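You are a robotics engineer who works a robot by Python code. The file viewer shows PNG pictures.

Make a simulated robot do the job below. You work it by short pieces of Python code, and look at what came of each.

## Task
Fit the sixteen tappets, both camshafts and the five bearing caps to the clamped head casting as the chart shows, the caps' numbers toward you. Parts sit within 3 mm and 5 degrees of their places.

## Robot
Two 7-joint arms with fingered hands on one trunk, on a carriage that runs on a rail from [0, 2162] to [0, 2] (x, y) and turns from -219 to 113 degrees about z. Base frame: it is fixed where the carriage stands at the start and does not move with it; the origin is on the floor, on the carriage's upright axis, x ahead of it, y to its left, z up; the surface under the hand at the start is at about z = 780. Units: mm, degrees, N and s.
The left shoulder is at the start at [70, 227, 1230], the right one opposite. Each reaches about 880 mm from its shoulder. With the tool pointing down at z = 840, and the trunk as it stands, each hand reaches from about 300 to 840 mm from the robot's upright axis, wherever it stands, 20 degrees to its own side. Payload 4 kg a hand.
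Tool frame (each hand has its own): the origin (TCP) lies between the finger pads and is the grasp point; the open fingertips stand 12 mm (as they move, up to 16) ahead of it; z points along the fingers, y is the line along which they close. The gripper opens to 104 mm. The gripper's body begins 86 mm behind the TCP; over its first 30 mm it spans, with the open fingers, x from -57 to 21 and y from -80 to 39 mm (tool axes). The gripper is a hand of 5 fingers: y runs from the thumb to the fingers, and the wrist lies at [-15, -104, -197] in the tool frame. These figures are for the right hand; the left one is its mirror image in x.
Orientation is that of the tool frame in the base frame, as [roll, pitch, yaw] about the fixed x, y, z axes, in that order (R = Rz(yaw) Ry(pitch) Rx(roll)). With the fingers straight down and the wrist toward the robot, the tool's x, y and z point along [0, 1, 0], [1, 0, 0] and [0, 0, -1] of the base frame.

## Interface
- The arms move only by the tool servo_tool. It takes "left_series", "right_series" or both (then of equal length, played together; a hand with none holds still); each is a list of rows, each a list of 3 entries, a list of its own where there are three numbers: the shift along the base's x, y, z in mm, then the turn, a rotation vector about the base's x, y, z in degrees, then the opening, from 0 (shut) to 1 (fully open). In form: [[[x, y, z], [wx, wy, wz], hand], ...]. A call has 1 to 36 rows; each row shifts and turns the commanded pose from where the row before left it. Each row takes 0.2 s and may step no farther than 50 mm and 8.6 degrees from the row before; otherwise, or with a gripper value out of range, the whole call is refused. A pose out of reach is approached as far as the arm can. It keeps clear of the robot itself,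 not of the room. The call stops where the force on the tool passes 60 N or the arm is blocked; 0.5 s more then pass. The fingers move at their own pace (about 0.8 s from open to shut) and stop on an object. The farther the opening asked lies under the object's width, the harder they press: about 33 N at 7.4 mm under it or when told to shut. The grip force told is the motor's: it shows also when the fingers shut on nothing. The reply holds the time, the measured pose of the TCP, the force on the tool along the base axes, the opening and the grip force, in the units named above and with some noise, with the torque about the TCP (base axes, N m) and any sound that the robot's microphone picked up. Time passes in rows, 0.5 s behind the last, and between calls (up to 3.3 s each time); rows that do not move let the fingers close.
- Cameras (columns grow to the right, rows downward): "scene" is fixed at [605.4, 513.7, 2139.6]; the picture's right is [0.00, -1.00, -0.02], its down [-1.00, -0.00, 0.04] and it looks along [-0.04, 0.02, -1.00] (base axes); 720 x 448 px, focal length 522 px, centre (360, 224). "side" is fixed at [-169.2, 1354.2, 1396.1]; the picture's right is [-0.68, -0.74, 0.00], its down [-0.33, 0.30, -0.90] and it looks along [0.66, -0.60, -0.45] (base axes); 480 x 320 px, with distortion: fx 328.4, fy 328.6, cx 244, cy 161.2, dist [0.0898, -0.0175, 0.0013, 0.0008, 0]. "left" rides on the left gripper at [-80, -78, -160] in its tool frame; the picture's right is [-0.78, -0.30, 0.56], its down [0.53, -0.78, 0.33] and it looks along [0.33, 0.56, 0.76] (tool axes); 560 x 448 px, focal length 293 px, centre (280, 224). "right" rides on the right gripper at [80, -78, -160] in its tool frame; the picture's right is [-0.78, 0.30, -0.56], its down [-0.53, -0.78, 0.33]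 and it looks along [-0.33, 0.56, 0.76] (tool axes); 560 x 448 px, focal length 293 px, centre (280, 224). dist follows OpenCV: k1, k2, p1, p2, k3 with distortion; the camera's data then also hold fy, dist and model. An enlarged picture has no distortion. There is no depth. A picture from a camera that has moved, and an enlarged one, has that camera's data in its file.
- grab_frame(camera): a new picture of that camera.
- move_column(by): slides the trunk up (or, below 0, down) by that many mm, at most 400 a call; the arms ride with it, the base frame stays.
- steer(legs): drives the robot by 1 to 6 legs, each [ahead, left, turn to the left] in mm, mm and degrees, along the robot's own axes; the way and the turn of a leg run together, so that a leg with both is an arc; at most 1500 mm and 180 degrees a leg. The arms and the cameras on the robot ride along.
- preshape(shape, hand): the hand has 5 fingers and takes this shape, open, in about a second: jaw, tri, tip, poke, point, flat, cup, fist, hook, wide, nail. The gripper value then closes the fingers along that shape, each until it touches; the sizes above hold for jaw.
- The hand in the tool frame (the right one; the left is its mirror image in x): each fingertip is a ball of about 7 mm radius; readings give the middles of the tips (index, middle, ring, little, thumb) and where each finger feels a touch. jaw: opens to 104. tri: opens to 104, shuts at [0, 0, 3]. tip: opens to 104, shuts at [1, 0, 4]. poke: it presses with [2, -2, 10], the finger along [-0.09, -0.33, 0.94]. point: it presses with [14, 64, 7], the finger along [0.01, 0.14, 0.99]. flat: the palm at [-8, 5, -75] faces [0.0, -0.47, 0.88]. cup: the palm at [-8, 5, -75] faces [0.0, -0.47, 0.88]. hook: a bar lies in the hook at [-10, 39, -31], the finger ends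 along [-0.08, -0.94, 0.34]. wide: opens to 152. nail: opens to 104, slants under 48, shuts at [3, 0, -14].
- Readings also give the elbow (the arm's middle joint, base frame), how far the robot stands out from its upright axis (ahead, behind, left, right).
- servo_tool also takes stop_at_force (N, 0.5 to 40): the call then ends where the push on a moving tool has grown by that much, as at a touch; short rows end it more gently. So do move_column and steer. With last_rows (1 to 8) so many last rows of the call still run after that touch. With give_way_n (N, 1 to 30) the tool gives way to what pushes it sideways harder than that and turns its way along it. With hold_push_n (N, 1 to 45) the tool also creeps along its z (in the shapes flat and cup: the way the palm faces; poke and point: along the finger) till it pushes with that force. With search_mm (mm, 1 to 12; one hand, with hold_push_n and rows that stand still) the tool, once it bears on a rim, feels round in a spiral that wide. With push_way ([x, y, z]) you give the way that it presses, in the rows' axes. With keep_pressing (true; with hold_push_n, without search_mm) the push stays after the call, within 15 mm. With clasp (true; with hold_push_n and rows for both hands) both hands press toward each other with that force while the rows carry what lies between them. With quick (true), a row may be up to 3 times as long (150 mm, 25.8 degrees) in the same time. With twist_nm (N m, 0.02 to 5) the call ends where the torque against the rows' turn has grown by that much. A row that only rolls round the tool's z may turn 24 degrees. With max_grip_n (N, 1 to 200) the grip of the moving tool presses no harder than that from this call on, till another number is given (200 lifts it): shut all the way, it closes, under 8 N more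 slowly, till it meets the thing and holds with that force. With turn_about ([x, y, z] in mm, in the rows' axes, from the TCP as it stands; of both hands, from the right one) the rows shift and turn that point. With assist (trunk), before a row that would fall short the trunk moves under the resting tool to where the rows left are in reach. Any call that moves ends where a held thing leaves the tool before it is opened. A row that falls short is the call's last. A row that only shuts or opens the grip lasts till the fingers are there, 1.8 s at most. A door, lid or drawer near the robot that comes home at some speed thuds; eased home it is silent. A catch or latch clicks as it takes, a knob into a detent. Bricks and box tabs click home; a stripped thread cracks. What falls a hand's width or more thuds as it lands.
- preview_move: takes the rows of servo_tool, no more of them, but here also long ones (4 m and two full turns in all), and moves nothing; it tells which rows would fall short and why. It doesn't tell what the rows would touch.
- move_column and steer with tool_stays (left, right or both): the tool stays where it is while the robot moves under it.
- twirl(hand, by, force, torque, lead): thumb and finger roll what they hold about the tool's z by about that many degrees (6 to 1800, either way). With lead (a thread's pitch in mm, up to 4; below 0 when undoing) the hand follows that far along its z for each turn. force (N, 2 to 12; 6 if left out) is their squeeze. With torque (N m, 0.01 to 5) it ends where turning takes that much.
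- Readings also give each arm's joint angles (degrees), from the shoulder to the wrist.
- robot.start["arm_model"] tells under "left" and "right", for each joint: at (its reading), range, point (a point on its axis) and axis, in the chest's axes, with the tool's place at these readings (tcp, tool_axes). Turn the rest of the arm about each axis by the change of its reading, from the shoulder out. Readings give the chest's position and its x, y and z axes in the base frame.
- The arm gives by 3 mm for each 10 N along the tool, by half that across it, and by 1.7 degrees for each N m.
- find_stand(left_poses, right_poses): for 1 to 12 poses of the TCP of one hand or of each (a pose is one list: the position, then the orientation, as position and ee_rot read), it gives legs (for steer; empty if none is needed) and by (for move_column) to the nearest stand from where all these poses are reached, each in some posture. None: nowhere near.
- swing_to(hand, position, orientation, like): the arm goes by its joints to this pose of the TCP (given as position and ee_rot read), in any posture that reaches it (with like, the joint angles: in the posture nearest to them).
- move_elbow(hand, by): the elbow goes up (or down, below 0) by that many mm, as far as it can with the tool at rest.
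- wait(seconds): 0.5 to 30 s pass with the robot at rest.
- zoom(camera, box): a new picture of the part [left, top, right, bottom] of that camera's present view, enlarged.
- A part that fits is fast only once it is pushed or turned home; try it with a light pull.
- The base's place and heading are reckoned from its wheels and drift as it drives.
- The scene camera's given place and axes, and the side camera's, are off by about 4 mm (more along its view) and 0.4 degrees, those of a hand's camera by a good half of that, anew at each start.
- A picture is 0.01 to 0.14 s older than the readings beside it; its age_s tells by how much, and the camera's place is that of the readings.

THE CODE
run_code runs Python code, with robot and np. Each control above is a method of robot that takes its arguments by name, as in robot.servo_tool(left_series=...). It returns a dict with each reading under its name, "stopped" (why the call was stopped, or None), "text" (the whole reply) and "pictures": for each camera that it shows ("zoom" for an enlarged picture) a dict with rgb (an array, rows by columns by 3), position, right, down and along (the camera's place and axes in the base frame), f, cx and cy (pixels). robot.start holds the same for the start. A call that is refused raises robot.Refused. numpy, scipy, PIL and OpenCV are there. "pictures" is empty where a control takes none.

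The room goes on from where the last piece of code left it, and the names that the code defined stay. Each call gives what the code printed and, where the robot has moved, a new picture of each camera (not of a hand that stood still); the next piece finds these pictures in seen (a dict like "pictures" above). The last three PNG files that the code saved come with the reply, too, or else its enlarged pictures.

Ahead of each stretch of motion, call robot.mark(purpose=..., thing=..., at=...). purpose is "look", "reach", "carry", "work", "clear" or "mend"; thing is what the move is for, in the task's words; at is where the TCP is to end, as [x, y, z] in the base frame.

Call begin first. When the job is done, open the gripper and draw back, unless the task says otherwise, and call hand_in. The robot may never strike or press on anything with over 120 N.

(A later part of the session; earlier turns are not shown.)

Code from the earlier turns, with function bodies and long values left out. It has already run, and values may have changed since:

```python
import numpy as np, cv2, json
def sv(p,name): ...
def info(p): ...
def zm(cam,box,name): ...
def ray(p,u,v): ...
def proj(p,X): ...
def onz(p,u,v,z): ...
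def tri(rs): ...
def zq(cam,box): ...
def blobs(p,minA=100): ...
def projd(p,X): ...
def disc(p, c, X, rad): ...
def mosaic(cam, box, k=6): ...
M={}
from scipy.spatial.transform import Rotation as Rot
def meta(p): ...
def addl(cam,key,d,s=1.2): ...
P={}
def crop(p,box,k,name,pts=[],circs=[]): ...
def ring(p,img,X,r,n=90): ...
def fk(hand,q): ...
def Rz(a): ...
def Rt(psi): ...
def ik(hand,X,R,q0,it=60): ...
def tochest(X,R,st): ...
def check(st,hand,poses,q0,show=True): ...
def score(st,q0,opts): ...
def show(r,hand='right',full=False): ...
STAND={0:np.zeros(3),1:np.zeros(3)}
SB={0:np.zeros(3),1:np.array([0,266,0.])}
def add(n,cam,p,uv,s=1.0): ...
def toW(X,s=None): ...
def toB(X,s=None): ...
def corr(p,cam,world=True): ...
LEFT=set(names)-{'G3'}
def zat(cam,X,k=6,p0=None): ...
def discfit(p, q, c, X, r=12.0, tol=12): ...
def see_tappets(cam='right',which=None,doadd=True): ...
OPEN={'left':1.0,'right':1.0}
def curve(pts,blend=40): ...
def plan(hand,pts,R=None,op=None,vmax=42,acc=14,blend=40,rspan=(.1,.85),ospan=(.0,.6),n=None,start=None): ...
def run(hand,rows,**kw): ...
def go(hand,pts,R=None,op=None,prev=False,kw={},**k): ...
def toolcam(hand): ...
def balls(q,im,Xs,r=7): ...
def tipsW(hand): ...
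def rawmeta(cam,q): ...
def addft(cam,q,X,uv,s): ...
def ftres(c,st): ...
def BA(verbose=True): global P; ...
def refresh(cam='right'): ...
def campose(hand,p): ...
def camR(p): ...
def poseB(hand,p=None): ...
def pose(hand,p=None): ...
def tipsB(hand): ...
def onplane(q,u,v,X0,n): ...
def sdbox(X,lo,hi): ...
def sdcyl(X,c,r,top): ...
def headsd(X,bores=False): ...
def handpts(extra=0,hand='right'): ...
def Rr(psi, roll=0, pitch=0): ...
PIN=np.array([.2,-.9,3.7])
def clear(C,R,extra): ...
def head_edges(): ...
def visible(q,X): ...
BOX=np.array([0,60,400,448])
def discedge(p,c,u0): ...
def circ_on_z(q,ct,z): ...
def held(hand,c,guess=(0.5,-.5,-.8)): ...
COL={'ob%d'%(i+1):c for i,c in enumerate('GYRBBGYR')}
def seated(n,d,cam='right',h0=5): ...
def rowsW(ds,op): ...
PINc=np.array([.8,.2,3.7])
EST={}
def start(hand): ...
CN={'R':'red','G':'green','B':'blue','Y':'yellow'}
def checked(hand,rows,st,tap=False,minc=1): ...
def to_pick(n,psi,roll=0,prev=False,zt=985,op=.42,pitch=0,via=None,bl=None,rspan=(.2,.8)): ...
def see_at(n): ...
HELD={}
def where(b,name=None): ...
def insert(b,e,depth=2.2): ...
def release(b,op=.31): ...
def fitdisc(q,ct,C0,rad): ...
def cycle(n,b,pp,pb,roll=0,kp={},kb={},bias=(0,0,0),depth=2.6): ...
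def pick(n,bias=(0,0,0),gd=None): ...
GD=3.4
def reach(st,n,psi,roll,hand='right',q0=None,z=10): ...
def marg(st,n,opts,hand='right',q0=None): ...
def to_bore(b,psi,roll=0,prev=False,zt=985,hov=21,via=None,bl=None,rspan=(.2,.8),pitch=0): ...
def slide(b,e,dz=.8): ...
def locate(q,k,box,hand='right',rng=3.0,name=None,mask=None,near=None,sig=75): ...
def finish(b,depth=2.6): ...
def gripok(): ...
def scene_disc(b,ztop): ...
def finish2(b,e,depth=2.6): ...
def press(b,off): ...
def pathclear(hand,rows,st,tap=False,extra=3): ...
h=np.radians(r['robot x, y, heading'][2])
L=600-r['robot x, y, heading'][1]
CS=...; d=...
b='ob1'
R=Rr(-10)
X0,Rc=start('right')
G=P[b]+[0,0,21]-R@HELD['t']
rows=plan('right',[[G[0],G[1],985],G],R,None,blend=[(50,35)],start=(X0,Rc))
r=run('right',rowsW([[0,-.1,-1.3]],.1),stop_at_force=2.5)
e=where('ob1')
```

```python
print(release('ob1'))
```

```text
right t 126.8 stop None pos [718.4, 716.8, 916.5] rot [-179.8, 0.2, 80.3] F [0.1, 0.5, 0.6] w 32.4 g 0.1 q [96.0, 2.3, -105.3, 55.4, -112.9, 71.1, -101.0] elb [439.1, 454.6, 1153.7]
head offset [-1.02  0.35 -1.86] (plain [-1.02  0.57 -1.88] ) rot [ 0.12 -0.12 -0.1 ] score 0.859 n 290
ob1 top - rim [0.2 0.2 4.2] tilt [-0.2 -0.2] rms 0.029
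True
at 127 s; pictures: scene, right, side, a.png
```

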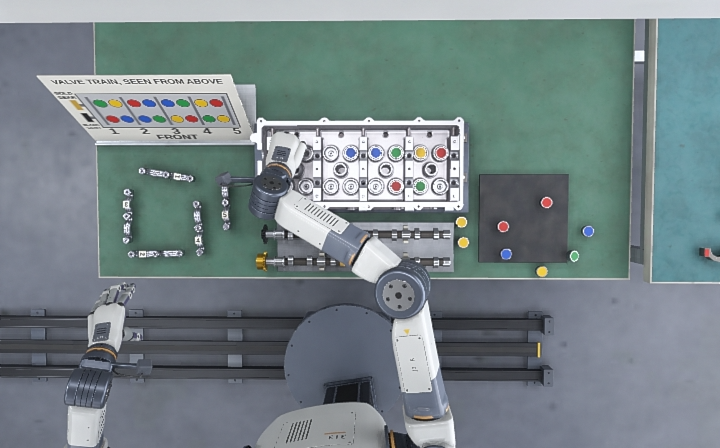

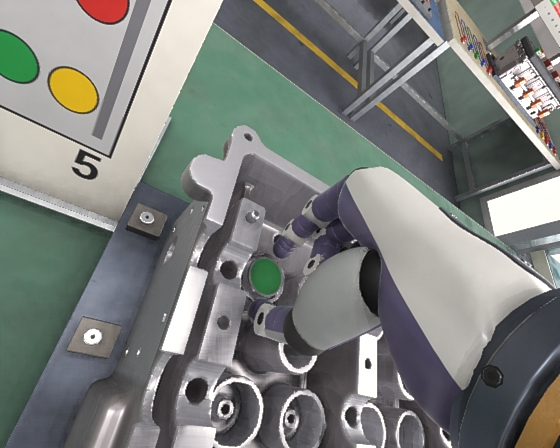

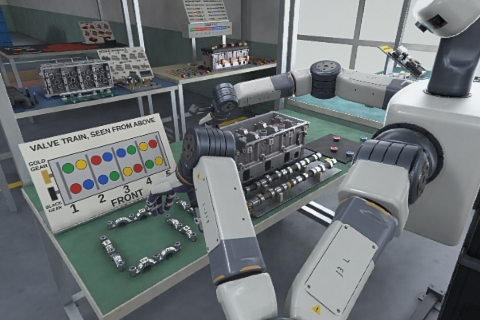

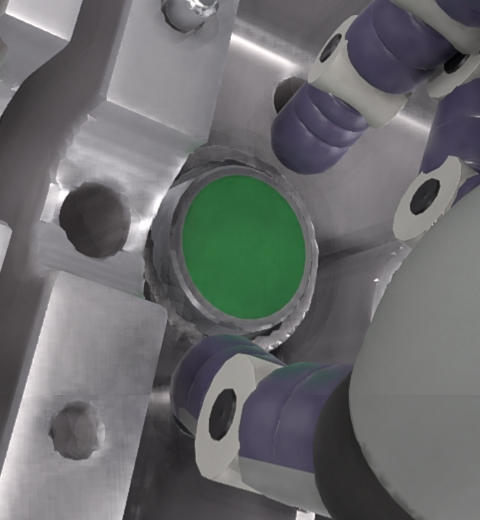

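```python
sc=corr(M['sc_head'],'scene');sd=corr(M['sd_head'],'side');lh=corr(M['l_head'],'left');rf=M['r_f7']
def plane(q,a,b):
    o,d1=ray(q,*a);_,d2=ray(q,*b);n=np.cross(d1,d2);return o,n/np.linalg.norm(n)
def hit(q,uv,pl): return onplane(q,*uv,*pl)
plg=plane(sc,(130,910),(1210,911.5));plb=plane(sc,(130,745),(1210,747))
print('gold gear face',hit(sd,(393,628),plg),'black hub',hit(sd,(319,568),plb))
print('black j5 (left cam)',hit(lh,(1166,848),plb),'gold j5',hit(lh,(1301,1054),plg))
print('black j4',hit(lh,(862,1020),plb),'gold j4',hit(lh,(962,1228),plg))
for z in(815,):
  for nm,v in(('black',746),('gold',910)):
    print(nm,[onz(sc,u,v,z+10)[:2].round(1).tolist() for u in(130,1232)])
    print([round(onz(sc,u,v,z+11)[1],1) for u in(98,108,125,137,172,180,229,238,257,286,371,400,433,480,512,541,570,598,627,656,689,737,768,797,882,911,943,991,1019,1047,1134,1162,1190,1232)])
crop(sc,[50,660,700,990],2,'a.png');crop(sd,[280,440,680,700],3.5,'b.png');sv(rf,'c.png')
```

```text
gold gear face [450.81743975 804.2573691  817.90484734] black hub [521.18283133 794.34431781 815.52418039]
black j5 (left cam) [520.5850247  325.0448605  817.66915456] gold j5 [450.83760157 325.14210045 817.87922081]
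black j4 [521.00168723 428.26000347 821.79765129] gold j4 [451.04445792 428.259565   819.7229989 ]
black [[521.3, 781.2], [521.5, 316.4]]
[np.float64(794.6), np.float64(790.4), np.float64(783.2), np.float64(778.1), np.float64(763.2), np.float64(759.8), np.float64(739.0), np.float64(735.2), np.float64(727.1), np.float64(714.9), np.float64(678.9), np.float64(666.6), np.float64(652.6), np.float64(632.8), np.float64(619.2), np.float64(607.0), np.float64(594.7), np.float64(582.9), np.float64(570.7), np.float64(558.5), np.float64(544.5), np.float64(524.3), np.float64(511.3), np.float64(499.1), np.float64(463.3), np.float64(451.1), np.float64(437.7), np.float64(417.5), np.float64(405.8), np.float64(394.0), np.float64(357.6), np.float64(345.9), np.float64(334.1), np.float64(316.6)]
gold [[451.6, 781.8], [452.3, 316.0]]
[np.float64(795.3), np.float64(791.0), np.float64(783.8), np.float64(778.7), np.float64(763.8), np.float64(760.4), np.float64(739.5), np.float64(735.7), np.float64(727.6), np.float64(715.3), np.float64(679.2), np.float64(666.9), np.float64(652.9), np.float64(633.0), np.float64(619.5), np.float64(607.2), np.float64(594.9), np.float64(583.1), np.float64(570.8), np.float64(558.6), np.float64(544.6), np.float64(524.4), np.float64(511.3), np.float64(499.0), np.float64(463.2), np.float64(451.0), np.float64(437.5), np.float64(417.3), np.float64(405.6), np.float64(393.8), np.float64(357.2), np.float64(345.5), np.float64(333.8), np.float64(316.1)]
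at 127 s; pictures: a.png, b.png, c.png
```

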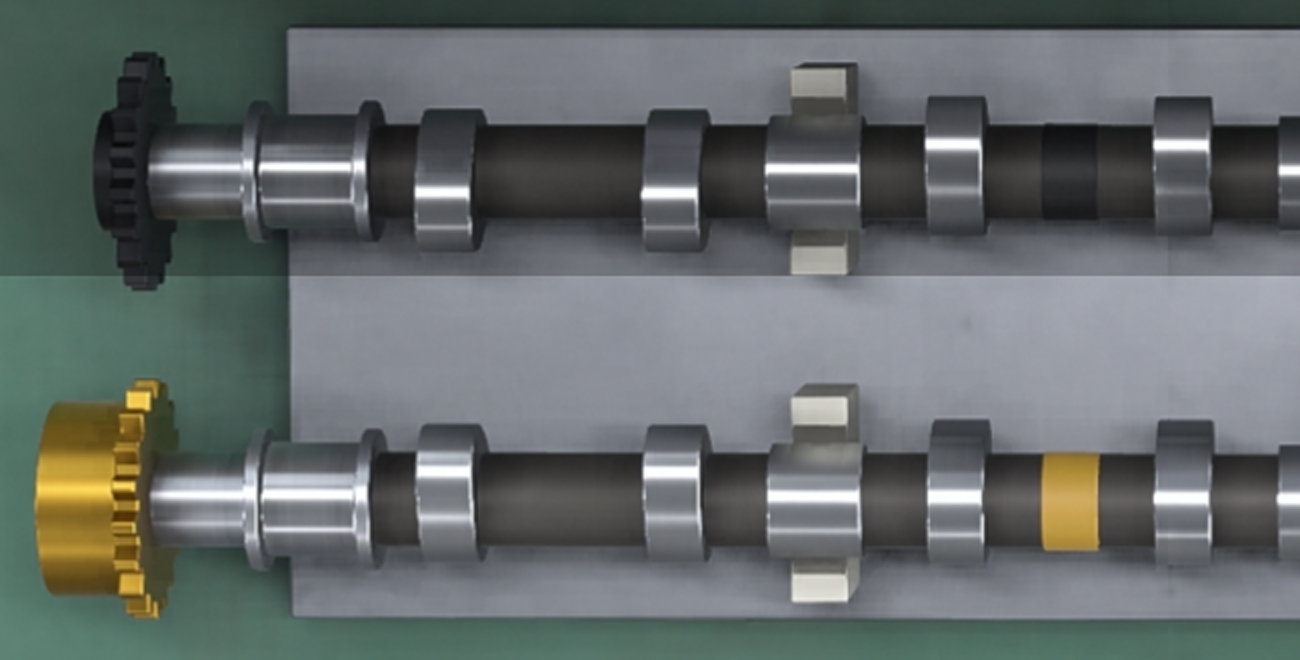

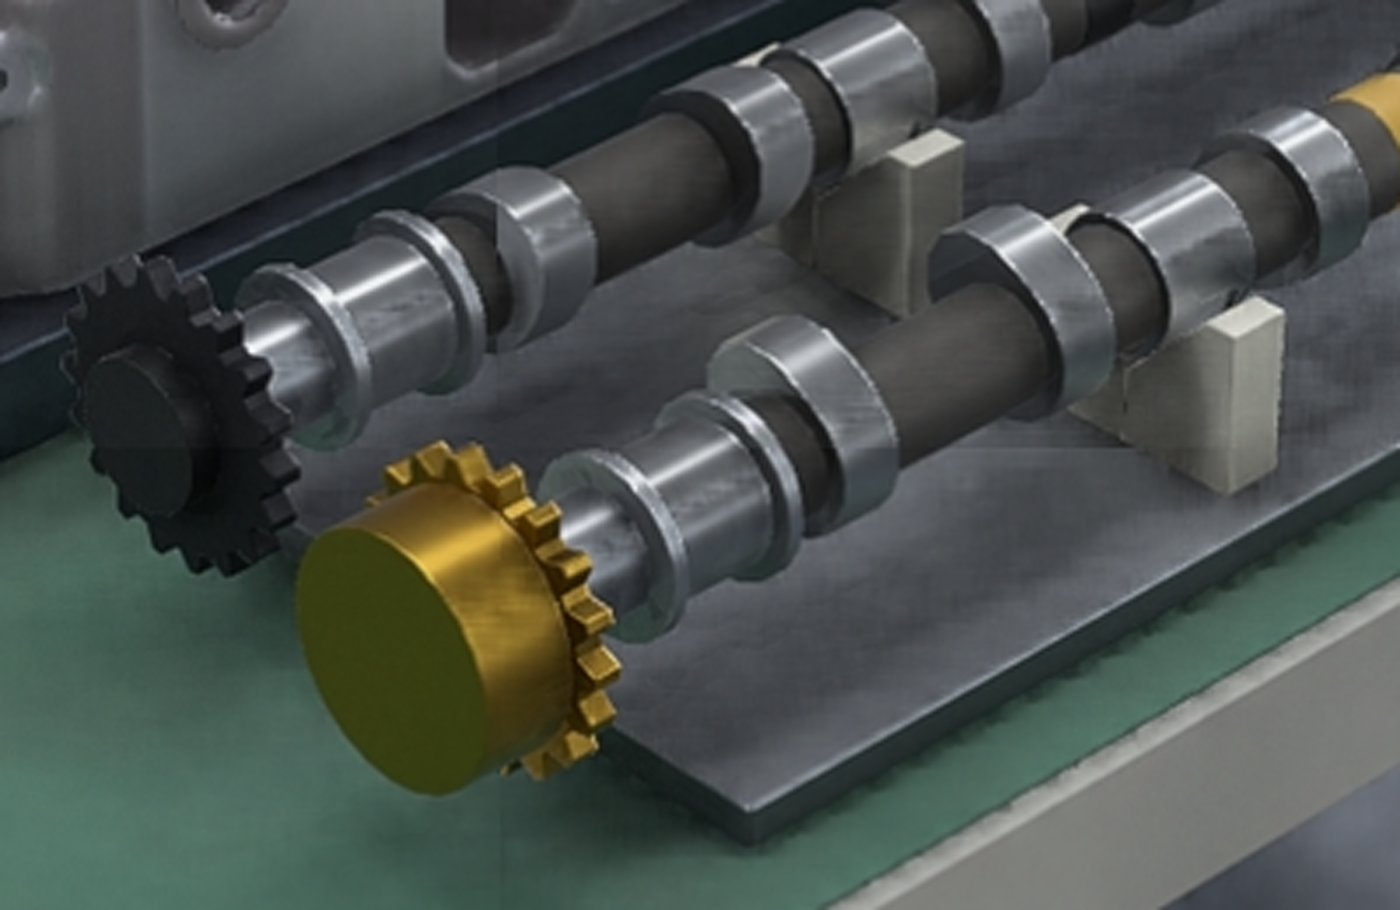

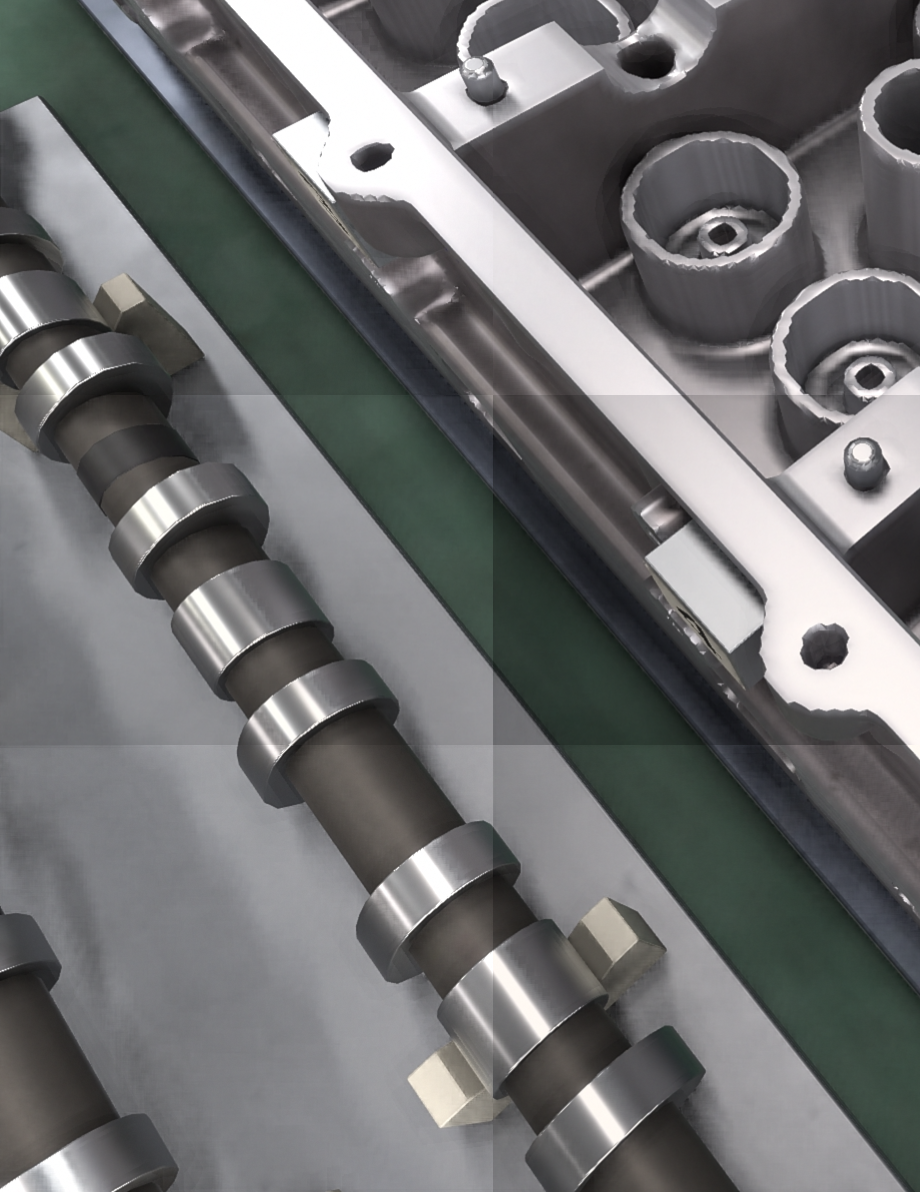

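```python
print('plate top corner',tri([ray(sc,1339,613),ray(lh,1260,628)]),'bottom',tri([ray(sc,1336,613),ray(lh,1271,652)]))
print('tray back corner',tri([ray(sc,1251,677),ray(lh,1212,770)]),'front',tri([ray(sc,1250,970),ray(lh,1467,1133)]))
print('Y1',P['Y1'],'Y2',P['Y2'],'Y3',P['Y3'])
print('casting corner',onz(lh,1091,645,795),onz(lh,992,760,815),onz(sc,1225,601,920))
crop(sc,[1130,520,1380,860],3,'a.png');crop(lh,[1050,560,1500,960],2.2,'b.png')
```

```text
plate top corner (array([576.74136891, 267.08316075, 797.23785266]), [np.float64(0.12421703090805142), np.float64(0.1242170309079417)]) bottom (array([576.28966321, 266.43339676, 781.59673022]), [np.float64(1.0683224386809547), np.float64(1.0683224386809802)])
tray back corner (array([549.02010359, 302.3649403 , 786.79056609]), [np.float64(0.2947288065884375), np.float64(0.2947288065884641)]) front (array([421.76900779, 302.32773195, 786.60700553]), [np.float64(0.10044372837083325), np.float64(0.10044372837077863)])
Y1 [550.73251071 282.98697664 794.31817708] Y2 [498.07385996 277.73734456 794.31356364] Y3 [423.04855483  75.466619   794.31457852]
casting corner [606.53985109 310.48029417 795.        ] [578.32161246 354.7013605  815.        ] [583.85061993 333.84192794 920.        ]
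at 127 s; pictures: a.png, b.png
```

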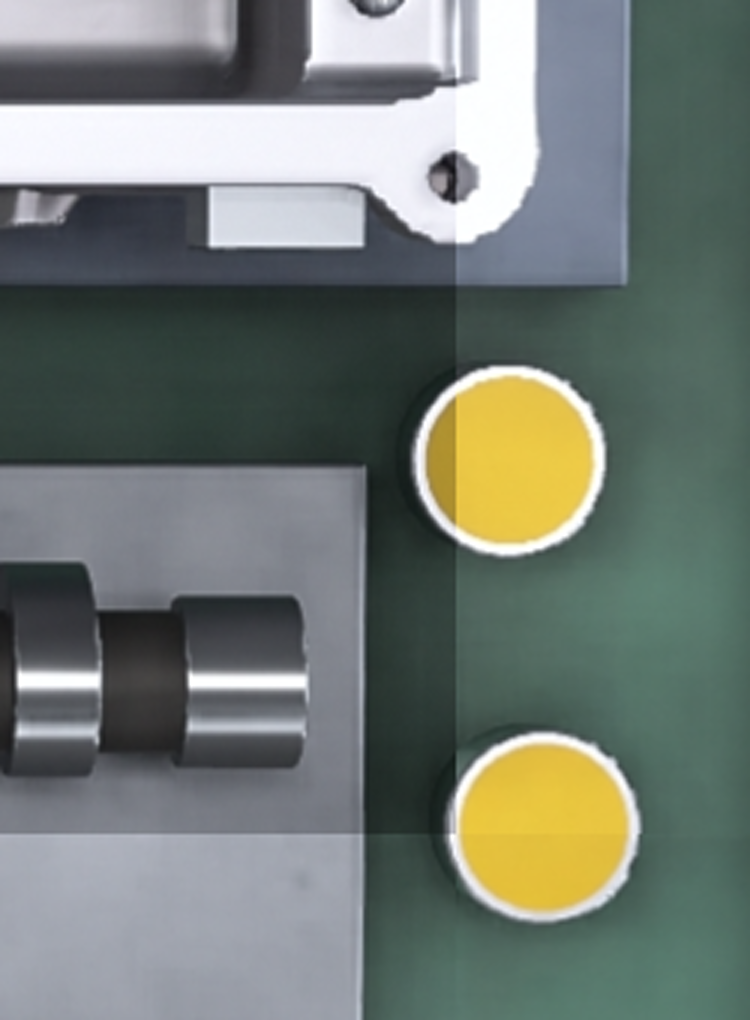

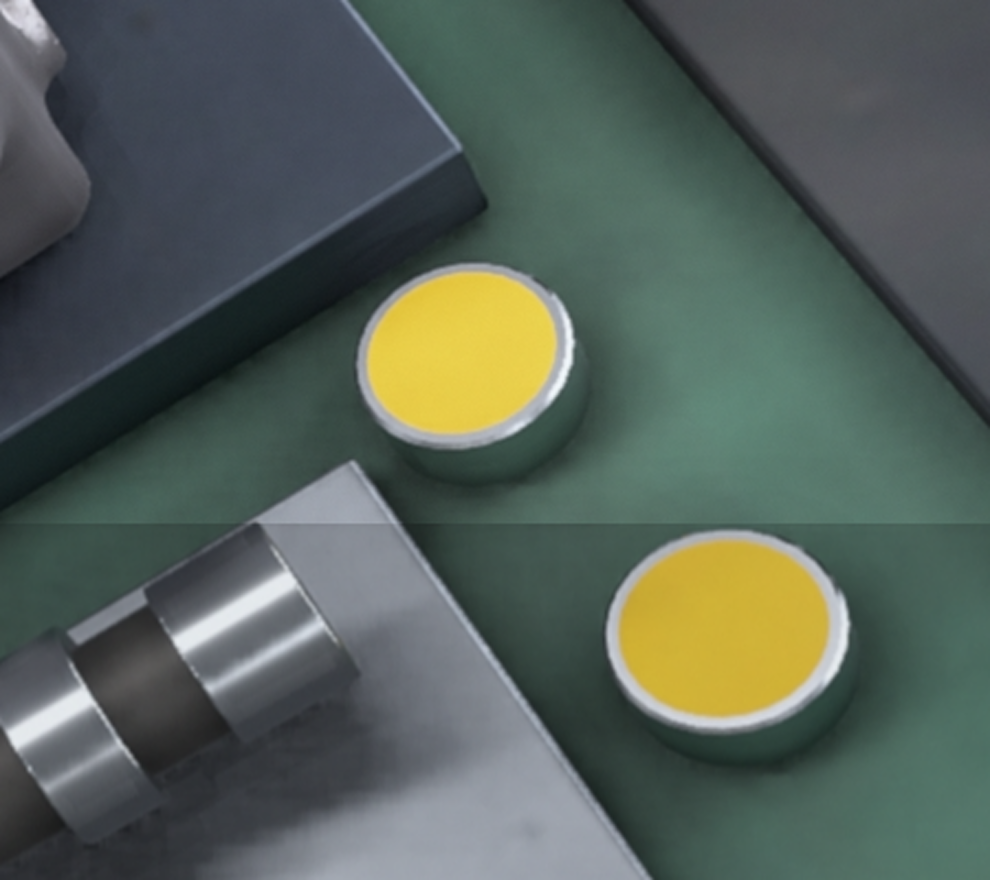

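```python
_headsd=headsd
CAMON={'black':521.,'gold':451.}
def sdcapy(X,x,z,y0,y1,r):
    a=np.hypot(X[:,0]-x,X[:,2]-z)-r;b=np.maximum(y0-X[:,1],X[:,1]-y1);return np.hypot(np.maximum(a,0),np.maximum(b,0))+np.minimum(np.maximum(a,b),0)
def worldsd(X):
    D=_headsd(X)
    D['plate']=sdbox(X,[576.7,267,770],[806,822,797.3]);D['tray']=sdbox(X,[421.7,302.3,770],[549,762,786.7])
    D['body']=np.minimum(sdbox(X,[590,303,770],[799,790,860]),np.minimum(sdbox(X,[578,345,770],[600,760,880]),sdbox(X,[583,304,890],[600,790,940])))
    for k,x in CAMON.items(): D[k]=np.minimum(sdcapy(X,x,817,316,345,12),np.minimum(sdcapy(X,x,817,345,770,19),sdcapy(X,x,817,778,805,26)))
    return D
def clearw(n,R,extra,others=True):
    C=P[n]-[0,0,3.3];S=handpts(extra);X=C+(S[:,:3]-PIN)@R.T;D=worldsd(X)
    if others:
        for o in LEFT-{n}: D[o]=sdcyl(X,P[o],14,P[o][2])
    k=min(D,key=lambda k:(D[k]-S[:,3]).min());return round(float((D[k]-S[:,3]).min()),1),k
B_=(607,8.9,1131)
for roll in(0,27,-28):
    for psi in(30,40,45,50,55,60,70,-100,-110):
        print(roll,psi,clearw('Y1',Rr(psi,roll),5),reach(B_,'Y1',psi,roll))
for roll in(0,27,-28):
    for psi in(-30,-15,0,15,30): print(roll,psi,clearw('Y2',Rr(psi,roll),7),reach(B_,'Y2',psi,roll))
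```

```text
0 30 (-8.1, 'right') Y1(30,0): e13 m1 j7 q[67, 84, -90, 106, -103, 32, -171] elb[208, 72, 1109]
0 40 (-5.0, 'plate') Y1(40,0): e94 m1 j7 q[56, 82, -76, 102, -88, 35, -171] elb[211, 74, 1099]
0 45 (-3.7, 'plate') Y1(45,0): e129 m1 j7 q[43, 81, -61, 99, -83, 40, -171] elb[212, 76, 1085]
0 50 (-2.2, 'right') Y1(50,0): e158 m1 j7 q[31, 77, -44, 97, -82, 46, -171] elb[212, 80, 1063]
0 55 (-3.2, 'right') Y1(55,0): e181 m1 j7 q[23, 72, -30, 94, -83, 55, -171] elb[214, 88, 1033]
0 60 (-2.8, 'right') Y1(60,0): e203 m1 j7 q[21, 66, -22, 91, -86, 63, -171] elb[219, 101, 1005]
0 70 (-4.7, 'right') Y1(70,0): e243 m1 j7 q[24, 59, -18, 84, -87, 75, -171] elb[239, 123, 977]
0 -100 (-0.9, 'tray') Y1(-100,0): e0 m14 j6 q[87, 54, -111, 96, -111, 101, -26] elb[357, 168, 1114]
0 -110 (2.6, 'tray') Y1(-110,0): e0 m13 j6 q[88, 52, -112, 92, -105, 102, -20] elb[365, 177, 1117]
27 30 (-6.4, 'plate') Y1(30,27): e0 m9 j5 q[62, 81, -89, 120, -155, 49, -142] elb[221, 78, 1096]
27 40 (-3.5, 'plate') Y1(40,27): e0 m13 j5 q[62, 83, -90, 118, -151, 39, -154] elb[207, 72, 1104]
27 45 (-1.5, 'plate') Y1(45,27): e0 m11 j7 q[64, 84, -92, 117, -147, 34, -161] elb[202, 70, 1107]
27 50 (0.6, 'plate') Y1(50,27): e0 m2 j7 q[67, 85, -95, 116, -141, 29, -170] elb[199, 69, 1111]
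27 55 (3.0, 'plate') Y1(55,27): e31 m1 j7 q[87, 86, -115, 115, -134, 24, -171] elb[199, 69, 1120]
27 60 (2.6, 'right') Y1(60,27): e70 m1 j7 q[112, 84, -142, 113, -124, 19, -171] elb[204, 70, 1132]
27 70 (2.8, 'black') Y1(70,27): e217 m1 j7 q[66, 85, -90, 108, -91, 24, -171] elb[199, 69, 1112]
27 -100 (-16.9, 't5') Y1(-100,27): e0 m8 j6 q[89, 42, -118, 71, -91, 107, -53] elb[398, 223, 1117]
27 -110 (-24.1, 'right') Y1(-110,27): e0 m7 j6 q[88, 42, -117, 66, -85, 108, -48] elb[399, 226, 1114]
-28 30 (-8.3, 'plate') Y1(30,-28): e104 m1 j7 q[9, 53, 2, 84, -89, 74, -171] elb[198, 134, 934]
-28 40 (-7.4, 'plate') Y1(40,-28): e140 m1 j7 q[18, 51, -2, 77, -88, 83, -171] elb[228, 149, 932]
-28 45 (-6.9, 'body') Y1(45,-28): e158 m1 j7 q[22, 50, -4, 73, -88, 87, -171] elb[244, 155, 935]
-28 50 (-9.2, 'right') Y1(50,-28): e175 m1 j7 q[26, 49, -8, 68, -88, 90, -171] elb[259, 160, 940]
-28 55 (-9.5, 'right') Y1(55,-28): e193 m1 j7 q[31, 49, -12, 64, -87, 93, -171] elb[275, 166, 946]
-28 60 (-9.3, 'right') Y1(60,-28): e210 m1 j7 q[35, 48, -16, 59, -87, 96, -171] elb[290, 172, 954]
-28 70 (-10.0, 'right') Y1(70,-28): e249 m1 j7 q[45, 46, -27, 49, -85, 101, -171] elb[323, 187, 974]
-28 -100 (-2.5, 'black') Y1(-100,-28): e0 m15 j6 q[80, 59, -110, 113, -137, 100, 0] elb[331, 144, 1093]
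-28 -110 (2.3, 'black') Y1(-110,-28): e0 m12 j6 q[84, 55, -113, 108, -128, 103, 8] elb[351, 163, 1102]
0 -30 (4.6, 'tray') Y2(-30,0): e0 m16 j5 q[59, 81, -85, 126, -148, 74, -82] elb[216, 76, 1096]
0 -15 (4.0, 'Y1') Y2(-15,0): e0 m16 j5 q[56, 86, -83, 126, -148, 60, -96] elb[194, 68, 1108]
0 0 (0.3, 'Y1') Y2(0,0): e0 m20 j4 q[55, 89, -82, 124, -143, 46, -113] elb[178, 63, 1119]
0 15 (0.7, 'Y1') Y2(15,0): e0 m24 j4 q[55, 91, -82, 120, -131, 35, -136] elb[168, 61, 1126]
0 30 (5.0, 'tray') Y2(30,0): e0 m2 j7 q[54, 91, -81, 115, -108, 29, -170] elb[167, 61, 1127]
27 -30 (3.8, 'tray') Y2(-30,27): e0 m17 j6 q[82, 63, -110, 118, -140, 98, -87] elb[316, 130, 1101]
27 -15 (0.5, 'Y1') Y2(-15,27): e0 m13 j5 q[75, 69, -104, 123, -151, 91, -100] elb[284, 109, 1090]
27 0 (-0.9, 'Y1') Y2(0,27): e0 m6 j5 q[66, 75, -96, 127, -158, 81, -113] elb[248, 90, 1087]
27 15 (-2.7, 'black') Y2(15,27): e0 m2 j5 q[58, 82, -89, 129, -162, 66, -125] elb[214, 75, 1095]
27 30 (-10.0, 'black') Y2(30,27): e0 m2 j5 q[54, 87, -86, 128, -162, 50, -137] elb[186, 66, 1111]
-28 -30 (4.5, 'tray') Y2(-30,-28): e13 m1 j5 q[57, 94, -94, 125, -163, 37, -56] elb[152, 58, 1132]
-28 -15 (6.7, 'Y1') Y2(-15,-28): e0 m13 j5 q[62, 96, -97, 119, -151, 20, -82] elb[143, 57, 1135]
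-28 0 (0.8, 'Y1') Y2(0,-28): e0 m23 j7 q[45, 95, -80, 112, -92, 12, -149] elb[153, 59, 1140]
-28 15 (-1.2, 'Y1') Y2(15,-28): e98 m1 j7 q[76, 92, -106, 103, -52, 25, -171] elb[164, 60, 1123]
-28 30 (0.9, 'Y1') Y2(30,-28): e131 m1 j7 q[-7, 77, -9, 94, -62, 50, -171] elb[168, 69, 1058]
at 127 s; pictures: none, as the robot has not moved
```

```python
def clearlist(n,R,extra,dz=0):
    C=P[n]-[0,0,3.3-dz];S=handpts(extra);X=C+(S[:,:3]-PIN)@R.T;D=worldsd(X)
    o=sorted((round(float((D[k]-S[:,3]).min()),1),k,int((D[k]-S[:,3]).argmin())) for k in D);return o[:3]
for roll in(-5,-12,-20,-28):
    for psi in(-108,-113,-118,-123):
        R=Rr(psi,roll);print(roll,psi,clearlist('Y1',R,5),min(clearlist('Y1',R,5,dz)[0] for dz in range(0,200,8)))
C=P['ob2']+[0,0,9.3]
for psi in(-5,0,5,10,15): print(psi,[(roll,min(clear(C,Rr(psi,roll),3),clear(C,Rr(psi,roll),0))) for roll in(-20,-15,-10,-5,0)])
```

```text
-5 -108 [(1.9, 'tray', 0), (9.5, 'plate', 3), (12.9, 'black', 77)] (1.9, 'tray', 0)
-5 -113 [(3.7, 'tray', 0), (7.2, 'plate', 3), (9.3, 'black', 77)] (3.7, 'tray', 0)
-5 -118 [(4.9, 'plate', 3), (5.4, 'tray', 0), (5.9, 'black', 77)] (4.9, 'plate', 3)
-5 -123 [(2.6, 'black', 77), (2.9, 'plate', 3), (7.2, 'tray', 0)] (2.6, 'black', 77)
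-12 -108 [(1.9, 'tray', 0), (10.4, 'plate', 2), (11.3, 'black', 77)] (1.9, 'tray', 0)
-12 -113 [(3.7, 'tray', 0), (7.2, 'black', 77), (8.1, 'plate', 2)] (3.7, 'tray', 0)
-12 -118 [(3.1, 'black', 77), (5.4, 'tray', 0), (5.9, 'plate', 2)] (3.1, 'black', 77)
-12 -123 [(-0.9, 'black', 77), (3.8, 'plate', 2), (7.1, 'tray', 0)] (-0.9, 'black', 77)
-20 -108 [(1.9, 'tray', 0), (7.7, 'black', 9), (10.8, 'plate', 0)] (1.9, 'tray', 0)
-20 -113 [(3.7, 'tray', 0), (6.1, 'black', 77), (8.8, 'plate', 0)] (3.7, 'tray', 0)
-20 -118 [(1.5, 'black', 77), (5.4, 'tray', 0), (6.7, 'plate', 2)] (1.5, 'black', 77)
-20 -123 [(-3.0, 'black', 77), (4.6, 'plate', 2), (7.1, 'tray', 0)] (-3.0, 'black', 77)
-28 -108 [(1.2, 'black', 12), (1.9, 'tray', 0), (10.8, 'plate', 0)] (1.2, 'black', 12)
-28 -113 [(3.7, 'tray', 0), (4.0, 'black', 12), (8.8, 'plate', 0)] (3.7, 'tray', 0)
-28 -118 [(0.3, 'black', 56), (5.4, 'tray', 0), (6.9, 'plate', 0)] (0.3, 'black', 56)
-28 -123 [(-3.6, 'black', 56), (5.2, 'plate', 0), (7.1, 'tray', 0)] (-3.6, 'black', 56)
-5 [(-20, (0.4, 't2')), (-15, (2.8, 't2')), (-10, (2.5, 's1')), (-5, (1.8, 's1')), (0, (1.0, 's1'))]
0 [(-20, (0.6, 't2')), (-15, (3.3, 't2')), (-10, (4.7, 's1')), (-5, (3.9, 's1')), (0, (3.0, 's1'))]
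5 [(-20, (1.2, 't2')), (-15, (3.3, 't2')), (-10, (4.9, 't2')), (-5, (6.1, 's1')), (0, (5.2, 's1'))]
10 [(-20, (-0.9, 't2')), (-15, (0.7, 't2')), (-10, (2.3, 't2')), (-5, (3.9, 't2')), (0, (5.4, 't2'))]
15 [(-20, (-3.3, 't2')), (-15, (-1.7, 't2')), (-10, (-0.2, 't2')), (-5, (1.3, 't2')), (0, (2.9, 't2'))]
at 127 s; pictures: none, as the robot has not moved
```

```python
def pathclear(hand,rows,st,tap=False,extra=3):
    X,R=st[0].copy(),st[1].copy();out=[];A=Rz(STAND[CS][2])
    for row in rows:
        S=handpts(1.5 if tap else (row[2]*104-26)/2,hand)
        if tap: S=np.vstack([S]+[[[12*np.cos(a),12*np.sin(a),6,3]] for a in np.arange(0,6.28,.8)]+[[[0,0,12,6]]])
        c=1e9
        for k in range(4):
            X=X+A@np.array(row[0])/4;R=Rot.from_rotvec(A@np.array(row[1])/4,degrees=True).as_matrix()@R
            Y=X+S[:,:3]@R.T;D=worldsd(Y);c=min(c,min((v-S[:,3]).min() for v in D.values()))
        out.append(int(round(c)))
    return out
def plan2(hand,pts,R,op=None,blend=40,sspan=(40,None),ospan=(60,160),start=None,vmax=44,acc=14,wmax=8.2):
    # like plan, but the turn is spread over a stretch of the path (mm from the start, mm before the end)
    X0,Rc=start;C=curve([X0]+list(pts),blend);s=np.r_[0,np.cumsum(np.linalg.norm(np.diff(C,axis=0),axis=1))];L=s[-1]
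    w=Rot.from_matrix(R@Rc.T).as_rotvec(degrees=True);W=np.linalg.norm(w);a,b=sspan[0],L-sspan[1]
    ss=np.linspace(0,L,2000);u=np.clip((ss-a)/(b-a),0,1);e=.2;rate=np.minimum(np.minimum(u/e,(1-u)/e),1);rr=np.cumsum(rate);rr=(rr-rr[0])/(rr[-1]-rr[0])
    v=np.minimum(vmax,wmax/np.maximum(np.gradient(rr,ss)*W,1e-6));v[0]=v[-1]=2.;ds=ss[1]
    for i in range(1,len(v)): v[i]=min(v[i],np.sqrt(v[i-1]**2+2*acc*ds))
    for i in range(len(v)-2,-1,-1): v[i]=min(v[i],np.sqrt(v[i+1]**2+2*acc*ds))
    t=np.r_[0,np.cumsum(ds/((v[1:]+v[:-1])/2))];N=int(np.ceil(t[-1]));sk=np.interp(np.linspace(0,t[-1],N+1),t,ss)
    Q=np.stack([np.interp(sk,s,C[:,i]) for i in range(3)],1);rk=np.interp(sk,ss,rr);A=Rz(-STAND[CS][2]);o0=OPEN[hand];o1=o0 if op is None else op
    oo=o0+(o1-o0)*np.clip((sk-ospan[0])/(ospan[1]-ospan[0]),0,1);oo[-1]=o1
    return [[(A@(Q[i+1]-Q[i])).round(3).tolist(),(A@w*(rk[i+1]-rk[i])).round(3).tolist(),float(round(oo[i+1],4))] for i in range(N)]
def to_pick(n,psi,roll=0,prev=False,zt=985,op=.42,hov=7,bl=(70,110),sspan=(45,110),Rt_=None):
    R=Rr(psi,roll);up=np.array([0,0,1.])
    if Rt_ is not None: R=Rt_@R;up=Rt_@up
    G=P[n]-up*GD-R@PINc;X0,Rc=start('right')
    rows=plan2('right',[[X0[0],X0[1],zt],[G[0],G[1],zt],G+[0,0,hov]],R,op,blend=[(35,45),bl],sspan=sspan,start=(X0,Rc))
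    if not checked('right',rows,(X0,Rc)) or prev: return False
    robot.mark(purpose='reach',thing=CN[n[0]]+' tappet',at=G.round().tolist())
    r=run('right',rows);EST['right']=G+[0,0,hov];return r['stopped'] is None
def to_bore(b,psi,roll=0,prev=False,zt=985,hov=21,bl=(110,70),sspan=(110,50)):
    R=Rr(psi,roll);X0,Rc=start('right');G=P[b]+[0,0,hov]-R@HELD['t']
    if b[1]=='f': G=G+[.5,0,3]
    rows=plan2('right',[[X0[0],X0[1],zt],[G[0],G[1],zt],G],R,None,blend=[bl,(45,38) if b[1]=='b' else (40,26)],sspan=sspan,start=(X0,Rc))
    if not checked('right',rows,(X0,Rc),True,1) or prev: return False
    robot.mark(purpose='carry',thing=CN[COL[b]]+' tappet',at=(G-[0,0,8 if b[1]=='b' else 11]).round().tolist())
    r=run('right',rows);return r['stopped'] is None and gripok()
to_pick('Y1',-116,-5,op=.35,hov=18,bl=(30,35),sspan=(45,170),prev=True)
```

```text
rows 23 clear [5, 8, 23, 45, 45, 45, 46, 46, 43, 39, 36, 34, 33, 33, 33, 33, 33, 20, 10, 9, 9, 10, 11]
at 127 s; pictures: scene, side
```

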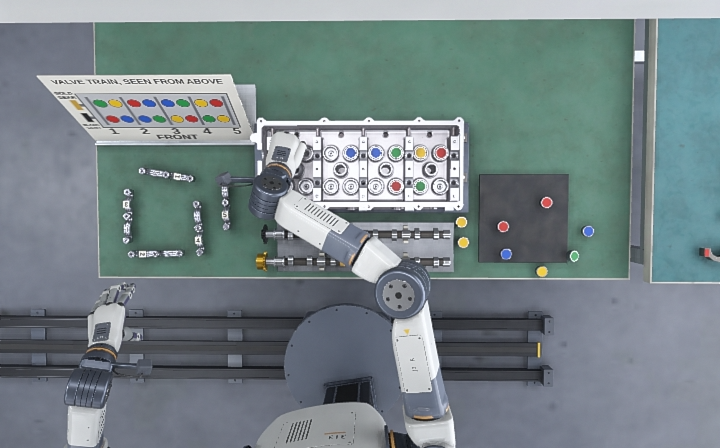

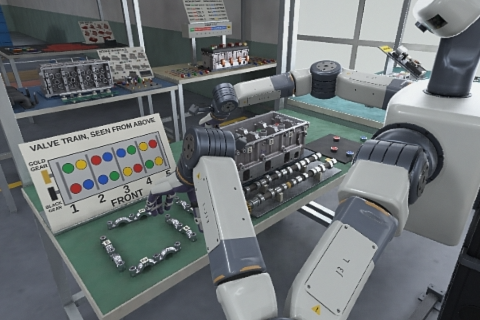

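```python
_handpts=handpts
def handpts(extra=0,hand='right'):
    S=list(_handpts(extra,'right'))
    for x in(-42,-25,-8,8):
        S+=[[x,25,-88,14],[x,-8,-104,18]]
    S+=[[-30,-35,-118,24],[0,-35,-118,24],[-15,-58,-136,37],[-15,-80,-165,42],[-15,-104,-197,62],[40,-80,-170,9],[60,-80,-170,9]]
    S=np.array(S,float)
    if hand=='left':S[:,0]*=-1
    return S
for psi,roll in[(-116,-5),(-115,-12),(-114,-20),(-113,-24),(-113,-28)]:
    R=Rr(psi,roll);C=P['Y1']-[0,0,3.3];S=handpts(5)[-15:];X=C+(S[:,:3]-PIN)@R.T;D=worldsd(X)
    print(psi,roll,clearlist('Y1',R,5),'wrist',min((round(float((D[k]-S[:,3]).min()),1),k) for k in D))
to_pick('Y1',-113,-26,op=.35,hov=18,bl=(30,35),sspan=(45,170),prev=True)
```

```text
-116 -5 [(-11.8, 'body', 108), (-6.6, 'front', 109), (4.7, 'tray', 0)] wrist (-11.8, 'body')
-115 -12 [(-2.4, 'body', 109), (3.5, 'front', 109), (4.4, 'tray', 0)] wrist (-2.4, 'body')
-114 -20 [(4.0, 'tray', 0), (5.2, 'black', 77), (8.5, 'plate', 0)] wrist (12.5, 'body')
-113 -24 [(3.7, 'tray', 0), (5.4, 'black', 56), (8.8, 'plate', 0)] wrist (22.7, 'body')
-113 -28 [(3.7, 'tray', 0), (4.0, 'black', 12), (8.8, 'plate', 0)] wrist (22.8, 'gold')
rows 23 clear [5, 8, 22, 45, 44, 43, 45, 46, 41, 37, 34, 32, 31, 31, 32, 33, 33, 20, 15, 15, 18, 12, 8]
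at 127 s; pictures: scene, side
```

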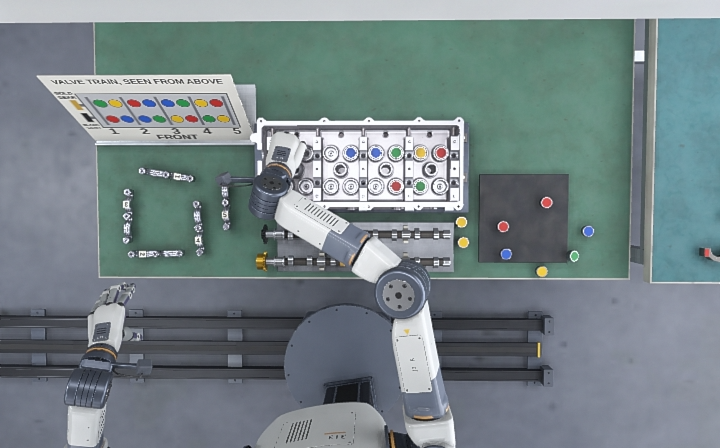

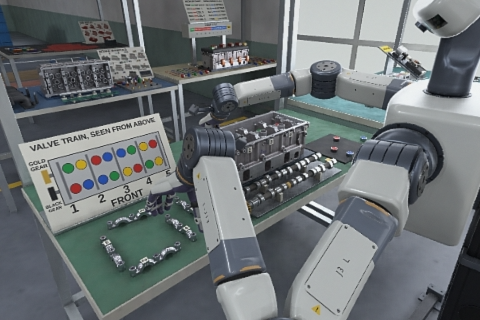

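```python
if to_pick('Y1',-113,-26,op=.35,hov=22,bl=(30,35),sspan=(45,170)):
    x,rms,Xt,R,p=see_at('Y1');sv(mosaic('right',[170,170,370,380],4),'a.png')
    sv(mosaic('scene',[420,185,510,275],6),'b.png')
```

```text
rows 23 clear [5, 8, 22, 45, 44, 43, 45, 46, 41, 37, 34, 32, 31, 31, 32, 32, 33, 22, 15, 15, 18, 15, 10]
right t 131.9 stop None pos [547.6, 282.8, 814.4] rot [-179.9, -26.1, -22.9] F [0.8, 0.2, 0.7] w 35.5 g 0.1 q [101.1, 50.6, -131.0, 108.6, -115.3, 96.2, 12.6] elb [366.6, 182.8, 1159.4]
Y1 seen - known [-2.3 -0.3  0.1] tilt [-0.1 -0.2] rms 0.033 in tool [-6.4 -0.9 18.4]
at 132 s; pictures: scene, right, side, a.png, b.png
```

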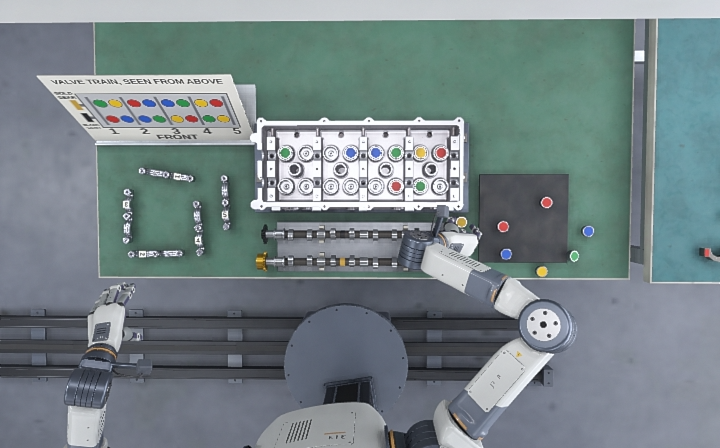

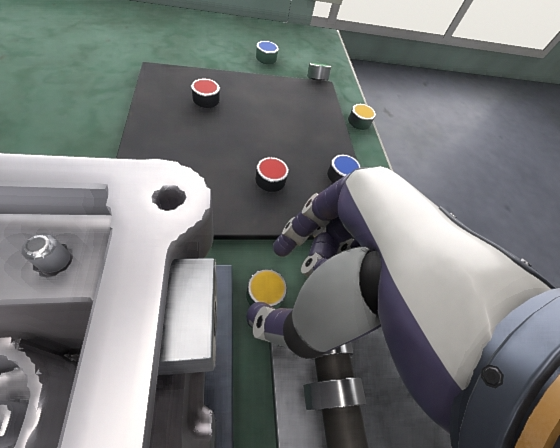

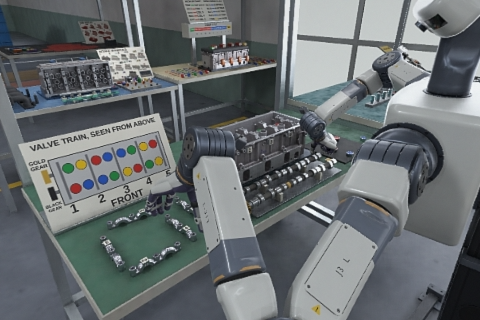

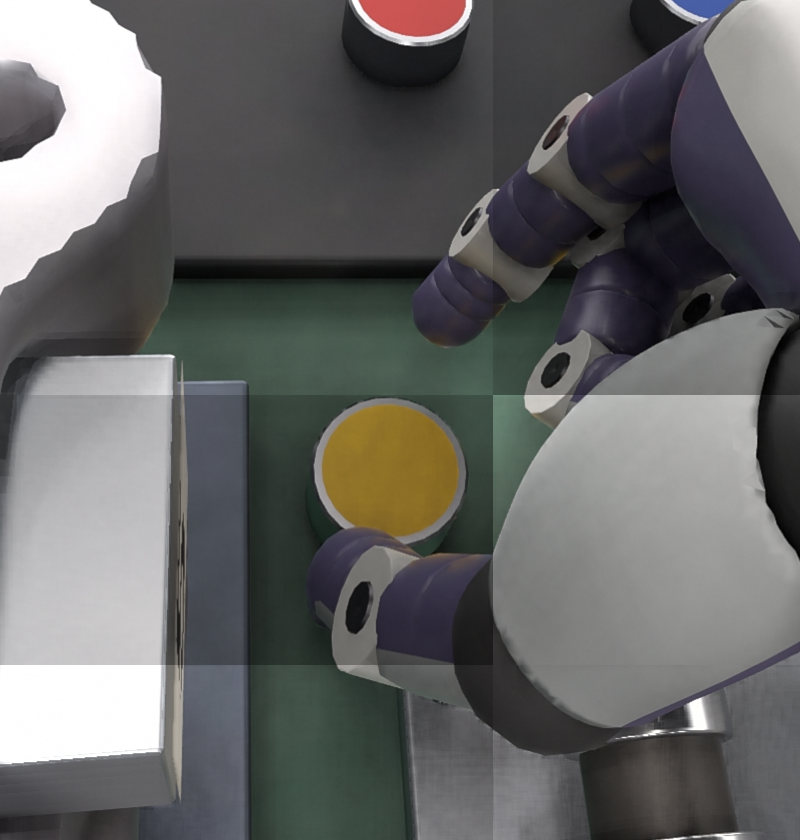

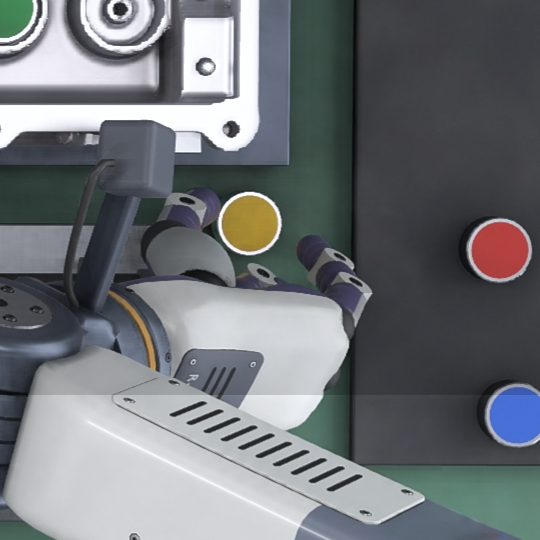

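```python
def pick(n,bias=(0,0,0),gd=None,guard=False):
    x,rms,Xt,R,p=see_at(n)
    if rms>.15: print('poor fit');sv(p,'a.png');return False
    up=np.r_[x[3:],1];up/=np.linalg.norm(up)
    G=x[:3]-up*(gd or GD)-R@PINc+np.array(bias);D_=G-Xt;o=OPEN['right']
    if guard:
        r=run('right',rowsW([D_*[.8,.8,.25],D_*[.2,.2,.3],D_*[0,0,.25],D_*[0,0,.2]],o),stop_at_force=3)
        if r['stopped']: return False
        rows=[]
    else: rows=rowsW([D_*[.7,.7,.5]],o)+rowsW([D_*[.3,.3,.5]],min(o,.38))
    r=run('right',rows+rowsW([[0,0,0]],.1),max_grip_n=10)
    h=held('right',n[0],guess=R.T@(x[:3]-G));EST['right']=P[n]+(G-x[:3]);LEFT.discard(n);HELD['n']=n
    if h is None: return False
    HELD['t']=h[0];HELD['tilt']=h[1];EST['right']=P[n]-R@h[0];dep=R@(h[0]-PINc)@up;print('grip depth',dep.round(1))
    return gripok() and dep>1.5
GD=3.1
if pick('Y1',guard=True) and to_bore('of5',24,-26,bl=(25,25),sspan=(165,55)): finish('of5')
```

```text
Y1 seen - known [-2.3 -0.3  0.1] tilt [-0.1 -0.2] rms 0.031 in tool [-6.4 -0.9 18.4]
right t 133.2 stop None pos [546.7, 282.8, 794.2] rot [-179.9, -25.8, -23.0] F [1.2, -0.4, 1.2] w 35.5 g 0.0 q [98.8, 50.0, -130.7, 107.5, -116.3, 95.1, 13.3] elb [369.8, 185.4, 1146.6]
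right t 134.3 stop None pos [546.7, 282.8, 794.0] rot [-179.9, -25.8, -23.0] F [-0.2, 0.4, 0.3] w 24.2 g 10.3 q [98.8, 50.0, -130.7, 107.5, -116.3, 95.0, 13.3] elb [369.8, 185.4, 1146.6]
  ! right_touch: [[0.1, 14.1, 3.8], -, -, -, [0.0, -13.6, 1.6]]
held: tool [2.2  0.61 1.18] world tilt deg [0.2 0. ] rms 0.028
grip depth 2.9
rows 26 clear [4, 7, 19, 17, 17, 18, 33, 32, 30, 29, 28, 28, 28, 28, 28, 28, 28, 28, 29, 29, 30, 32, 32, 16, 6, 3]
right t 140.1 stop None pos [639.7, 501.6, 931.3] rot [179.6, -26.1, 114.6] F [0.8, -0.7, -1.0] w 24.4 g 10.8 q [105.9, 55.0, -116.9, 93.5, -68.1, 32.6, -159.7] elb [345.6, 162.8, 1176.7]
  ! right_touch: [[0.2, 13.8, 4.0], -, -, -, [0.3, -14.8, 1.6]]
head offset [-1.17  1.26 -0.01] (plain [-1.27  1.31  0.31] ) rot [ 0.1   0.   -0.02] score 0.903 n 1179
held: tool [2.06 0.83 1.78] world tilt deg [0.2 0.2] rms 0.028
top - bore [-1.61 -1.67 26.39] bottom [-1.66 -1.72 11.39]
right t 141.5 stop stopped in row 4 (right hand): the force on the tool changed by as much as was asked; the commanded pose now lies on the row's line, as far along as the tool got pos [641.7, 503.5, 920.9] rot [179.6, -26.1, 114.6] F [-0.4, 0.4, 0.7] w 24.0 g 9.9 q [104.2, 54.4, -116.6, 92.6, -68.4, 31.6, -160.3] elb [351.8, 164.7, 1170.4]
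  ! right_touch: [[-0.5, 12.7, 4.0], -, -, -, [-0.6, -14.8, 1.9]]
head offset [-1.74  1.57 -0.01] (plain [-1.96  1.58  0.33] ) rot [ 0.1  -0.01  0.05] score 0.888 n 1129
held: tool [1.81 0.24 2.22] world tilt deg [-3.4  2.6] rms 0.024
top - bore [ 0.91 -0.35 15.09] bottom [ 1.81 -1.04  0.09]
right t 142.5 stop None pos [639.2, 504.0, 918.1] rot [179.6, -26.1, 114.6] F [0.5, -0.3, -0.5] w 24.2 g 10.2 q [104.3, 54.4, -116.9, 93.1, -68.9, 31.3, -159.6] elb [351.8, 164.7, 1170.4]
  ! right_touch: [[0.3, 13.3, 4.8], -, -, -, [0.1, -14.4, 1.9]]
head offset [-2.12  1.87  0.16] (plain [-2.19  1.94  0.39] ) rot [ 0.11  0.02 -0.  ] score 0.89 n 1112
held: tool [1.67 0.33 2.05] world tilt deg [-2.2  1.1] rms 0.027
top - bore [-0.78  0.76 13.57] bottom [-0.2   0.47 -1.43]
right t 143.9 stop None pos [639.0, 504.0, 918.2] rot [179.6, -26.1, 114.6] F [1.1, -0.7, 0.6] w 32.7 g 0.0 q [104.3, 54.4, -116.9, 93.1, -68.9, 31.3, -159.6] elb [349.6, 164.2, 1172.4]
head offset [-2.1   1.84  0.09] (plain [-2.18  1.88  0.39] ) rot [ 0.11  0.01 -0.01] score 0.892 n 1112
of5 top - rim [ 0.  -0.   3.4] tilt [-0.  -0.1] rms 0.026
seated True
at 144 s; pictures: scene, right, side, a.png
```

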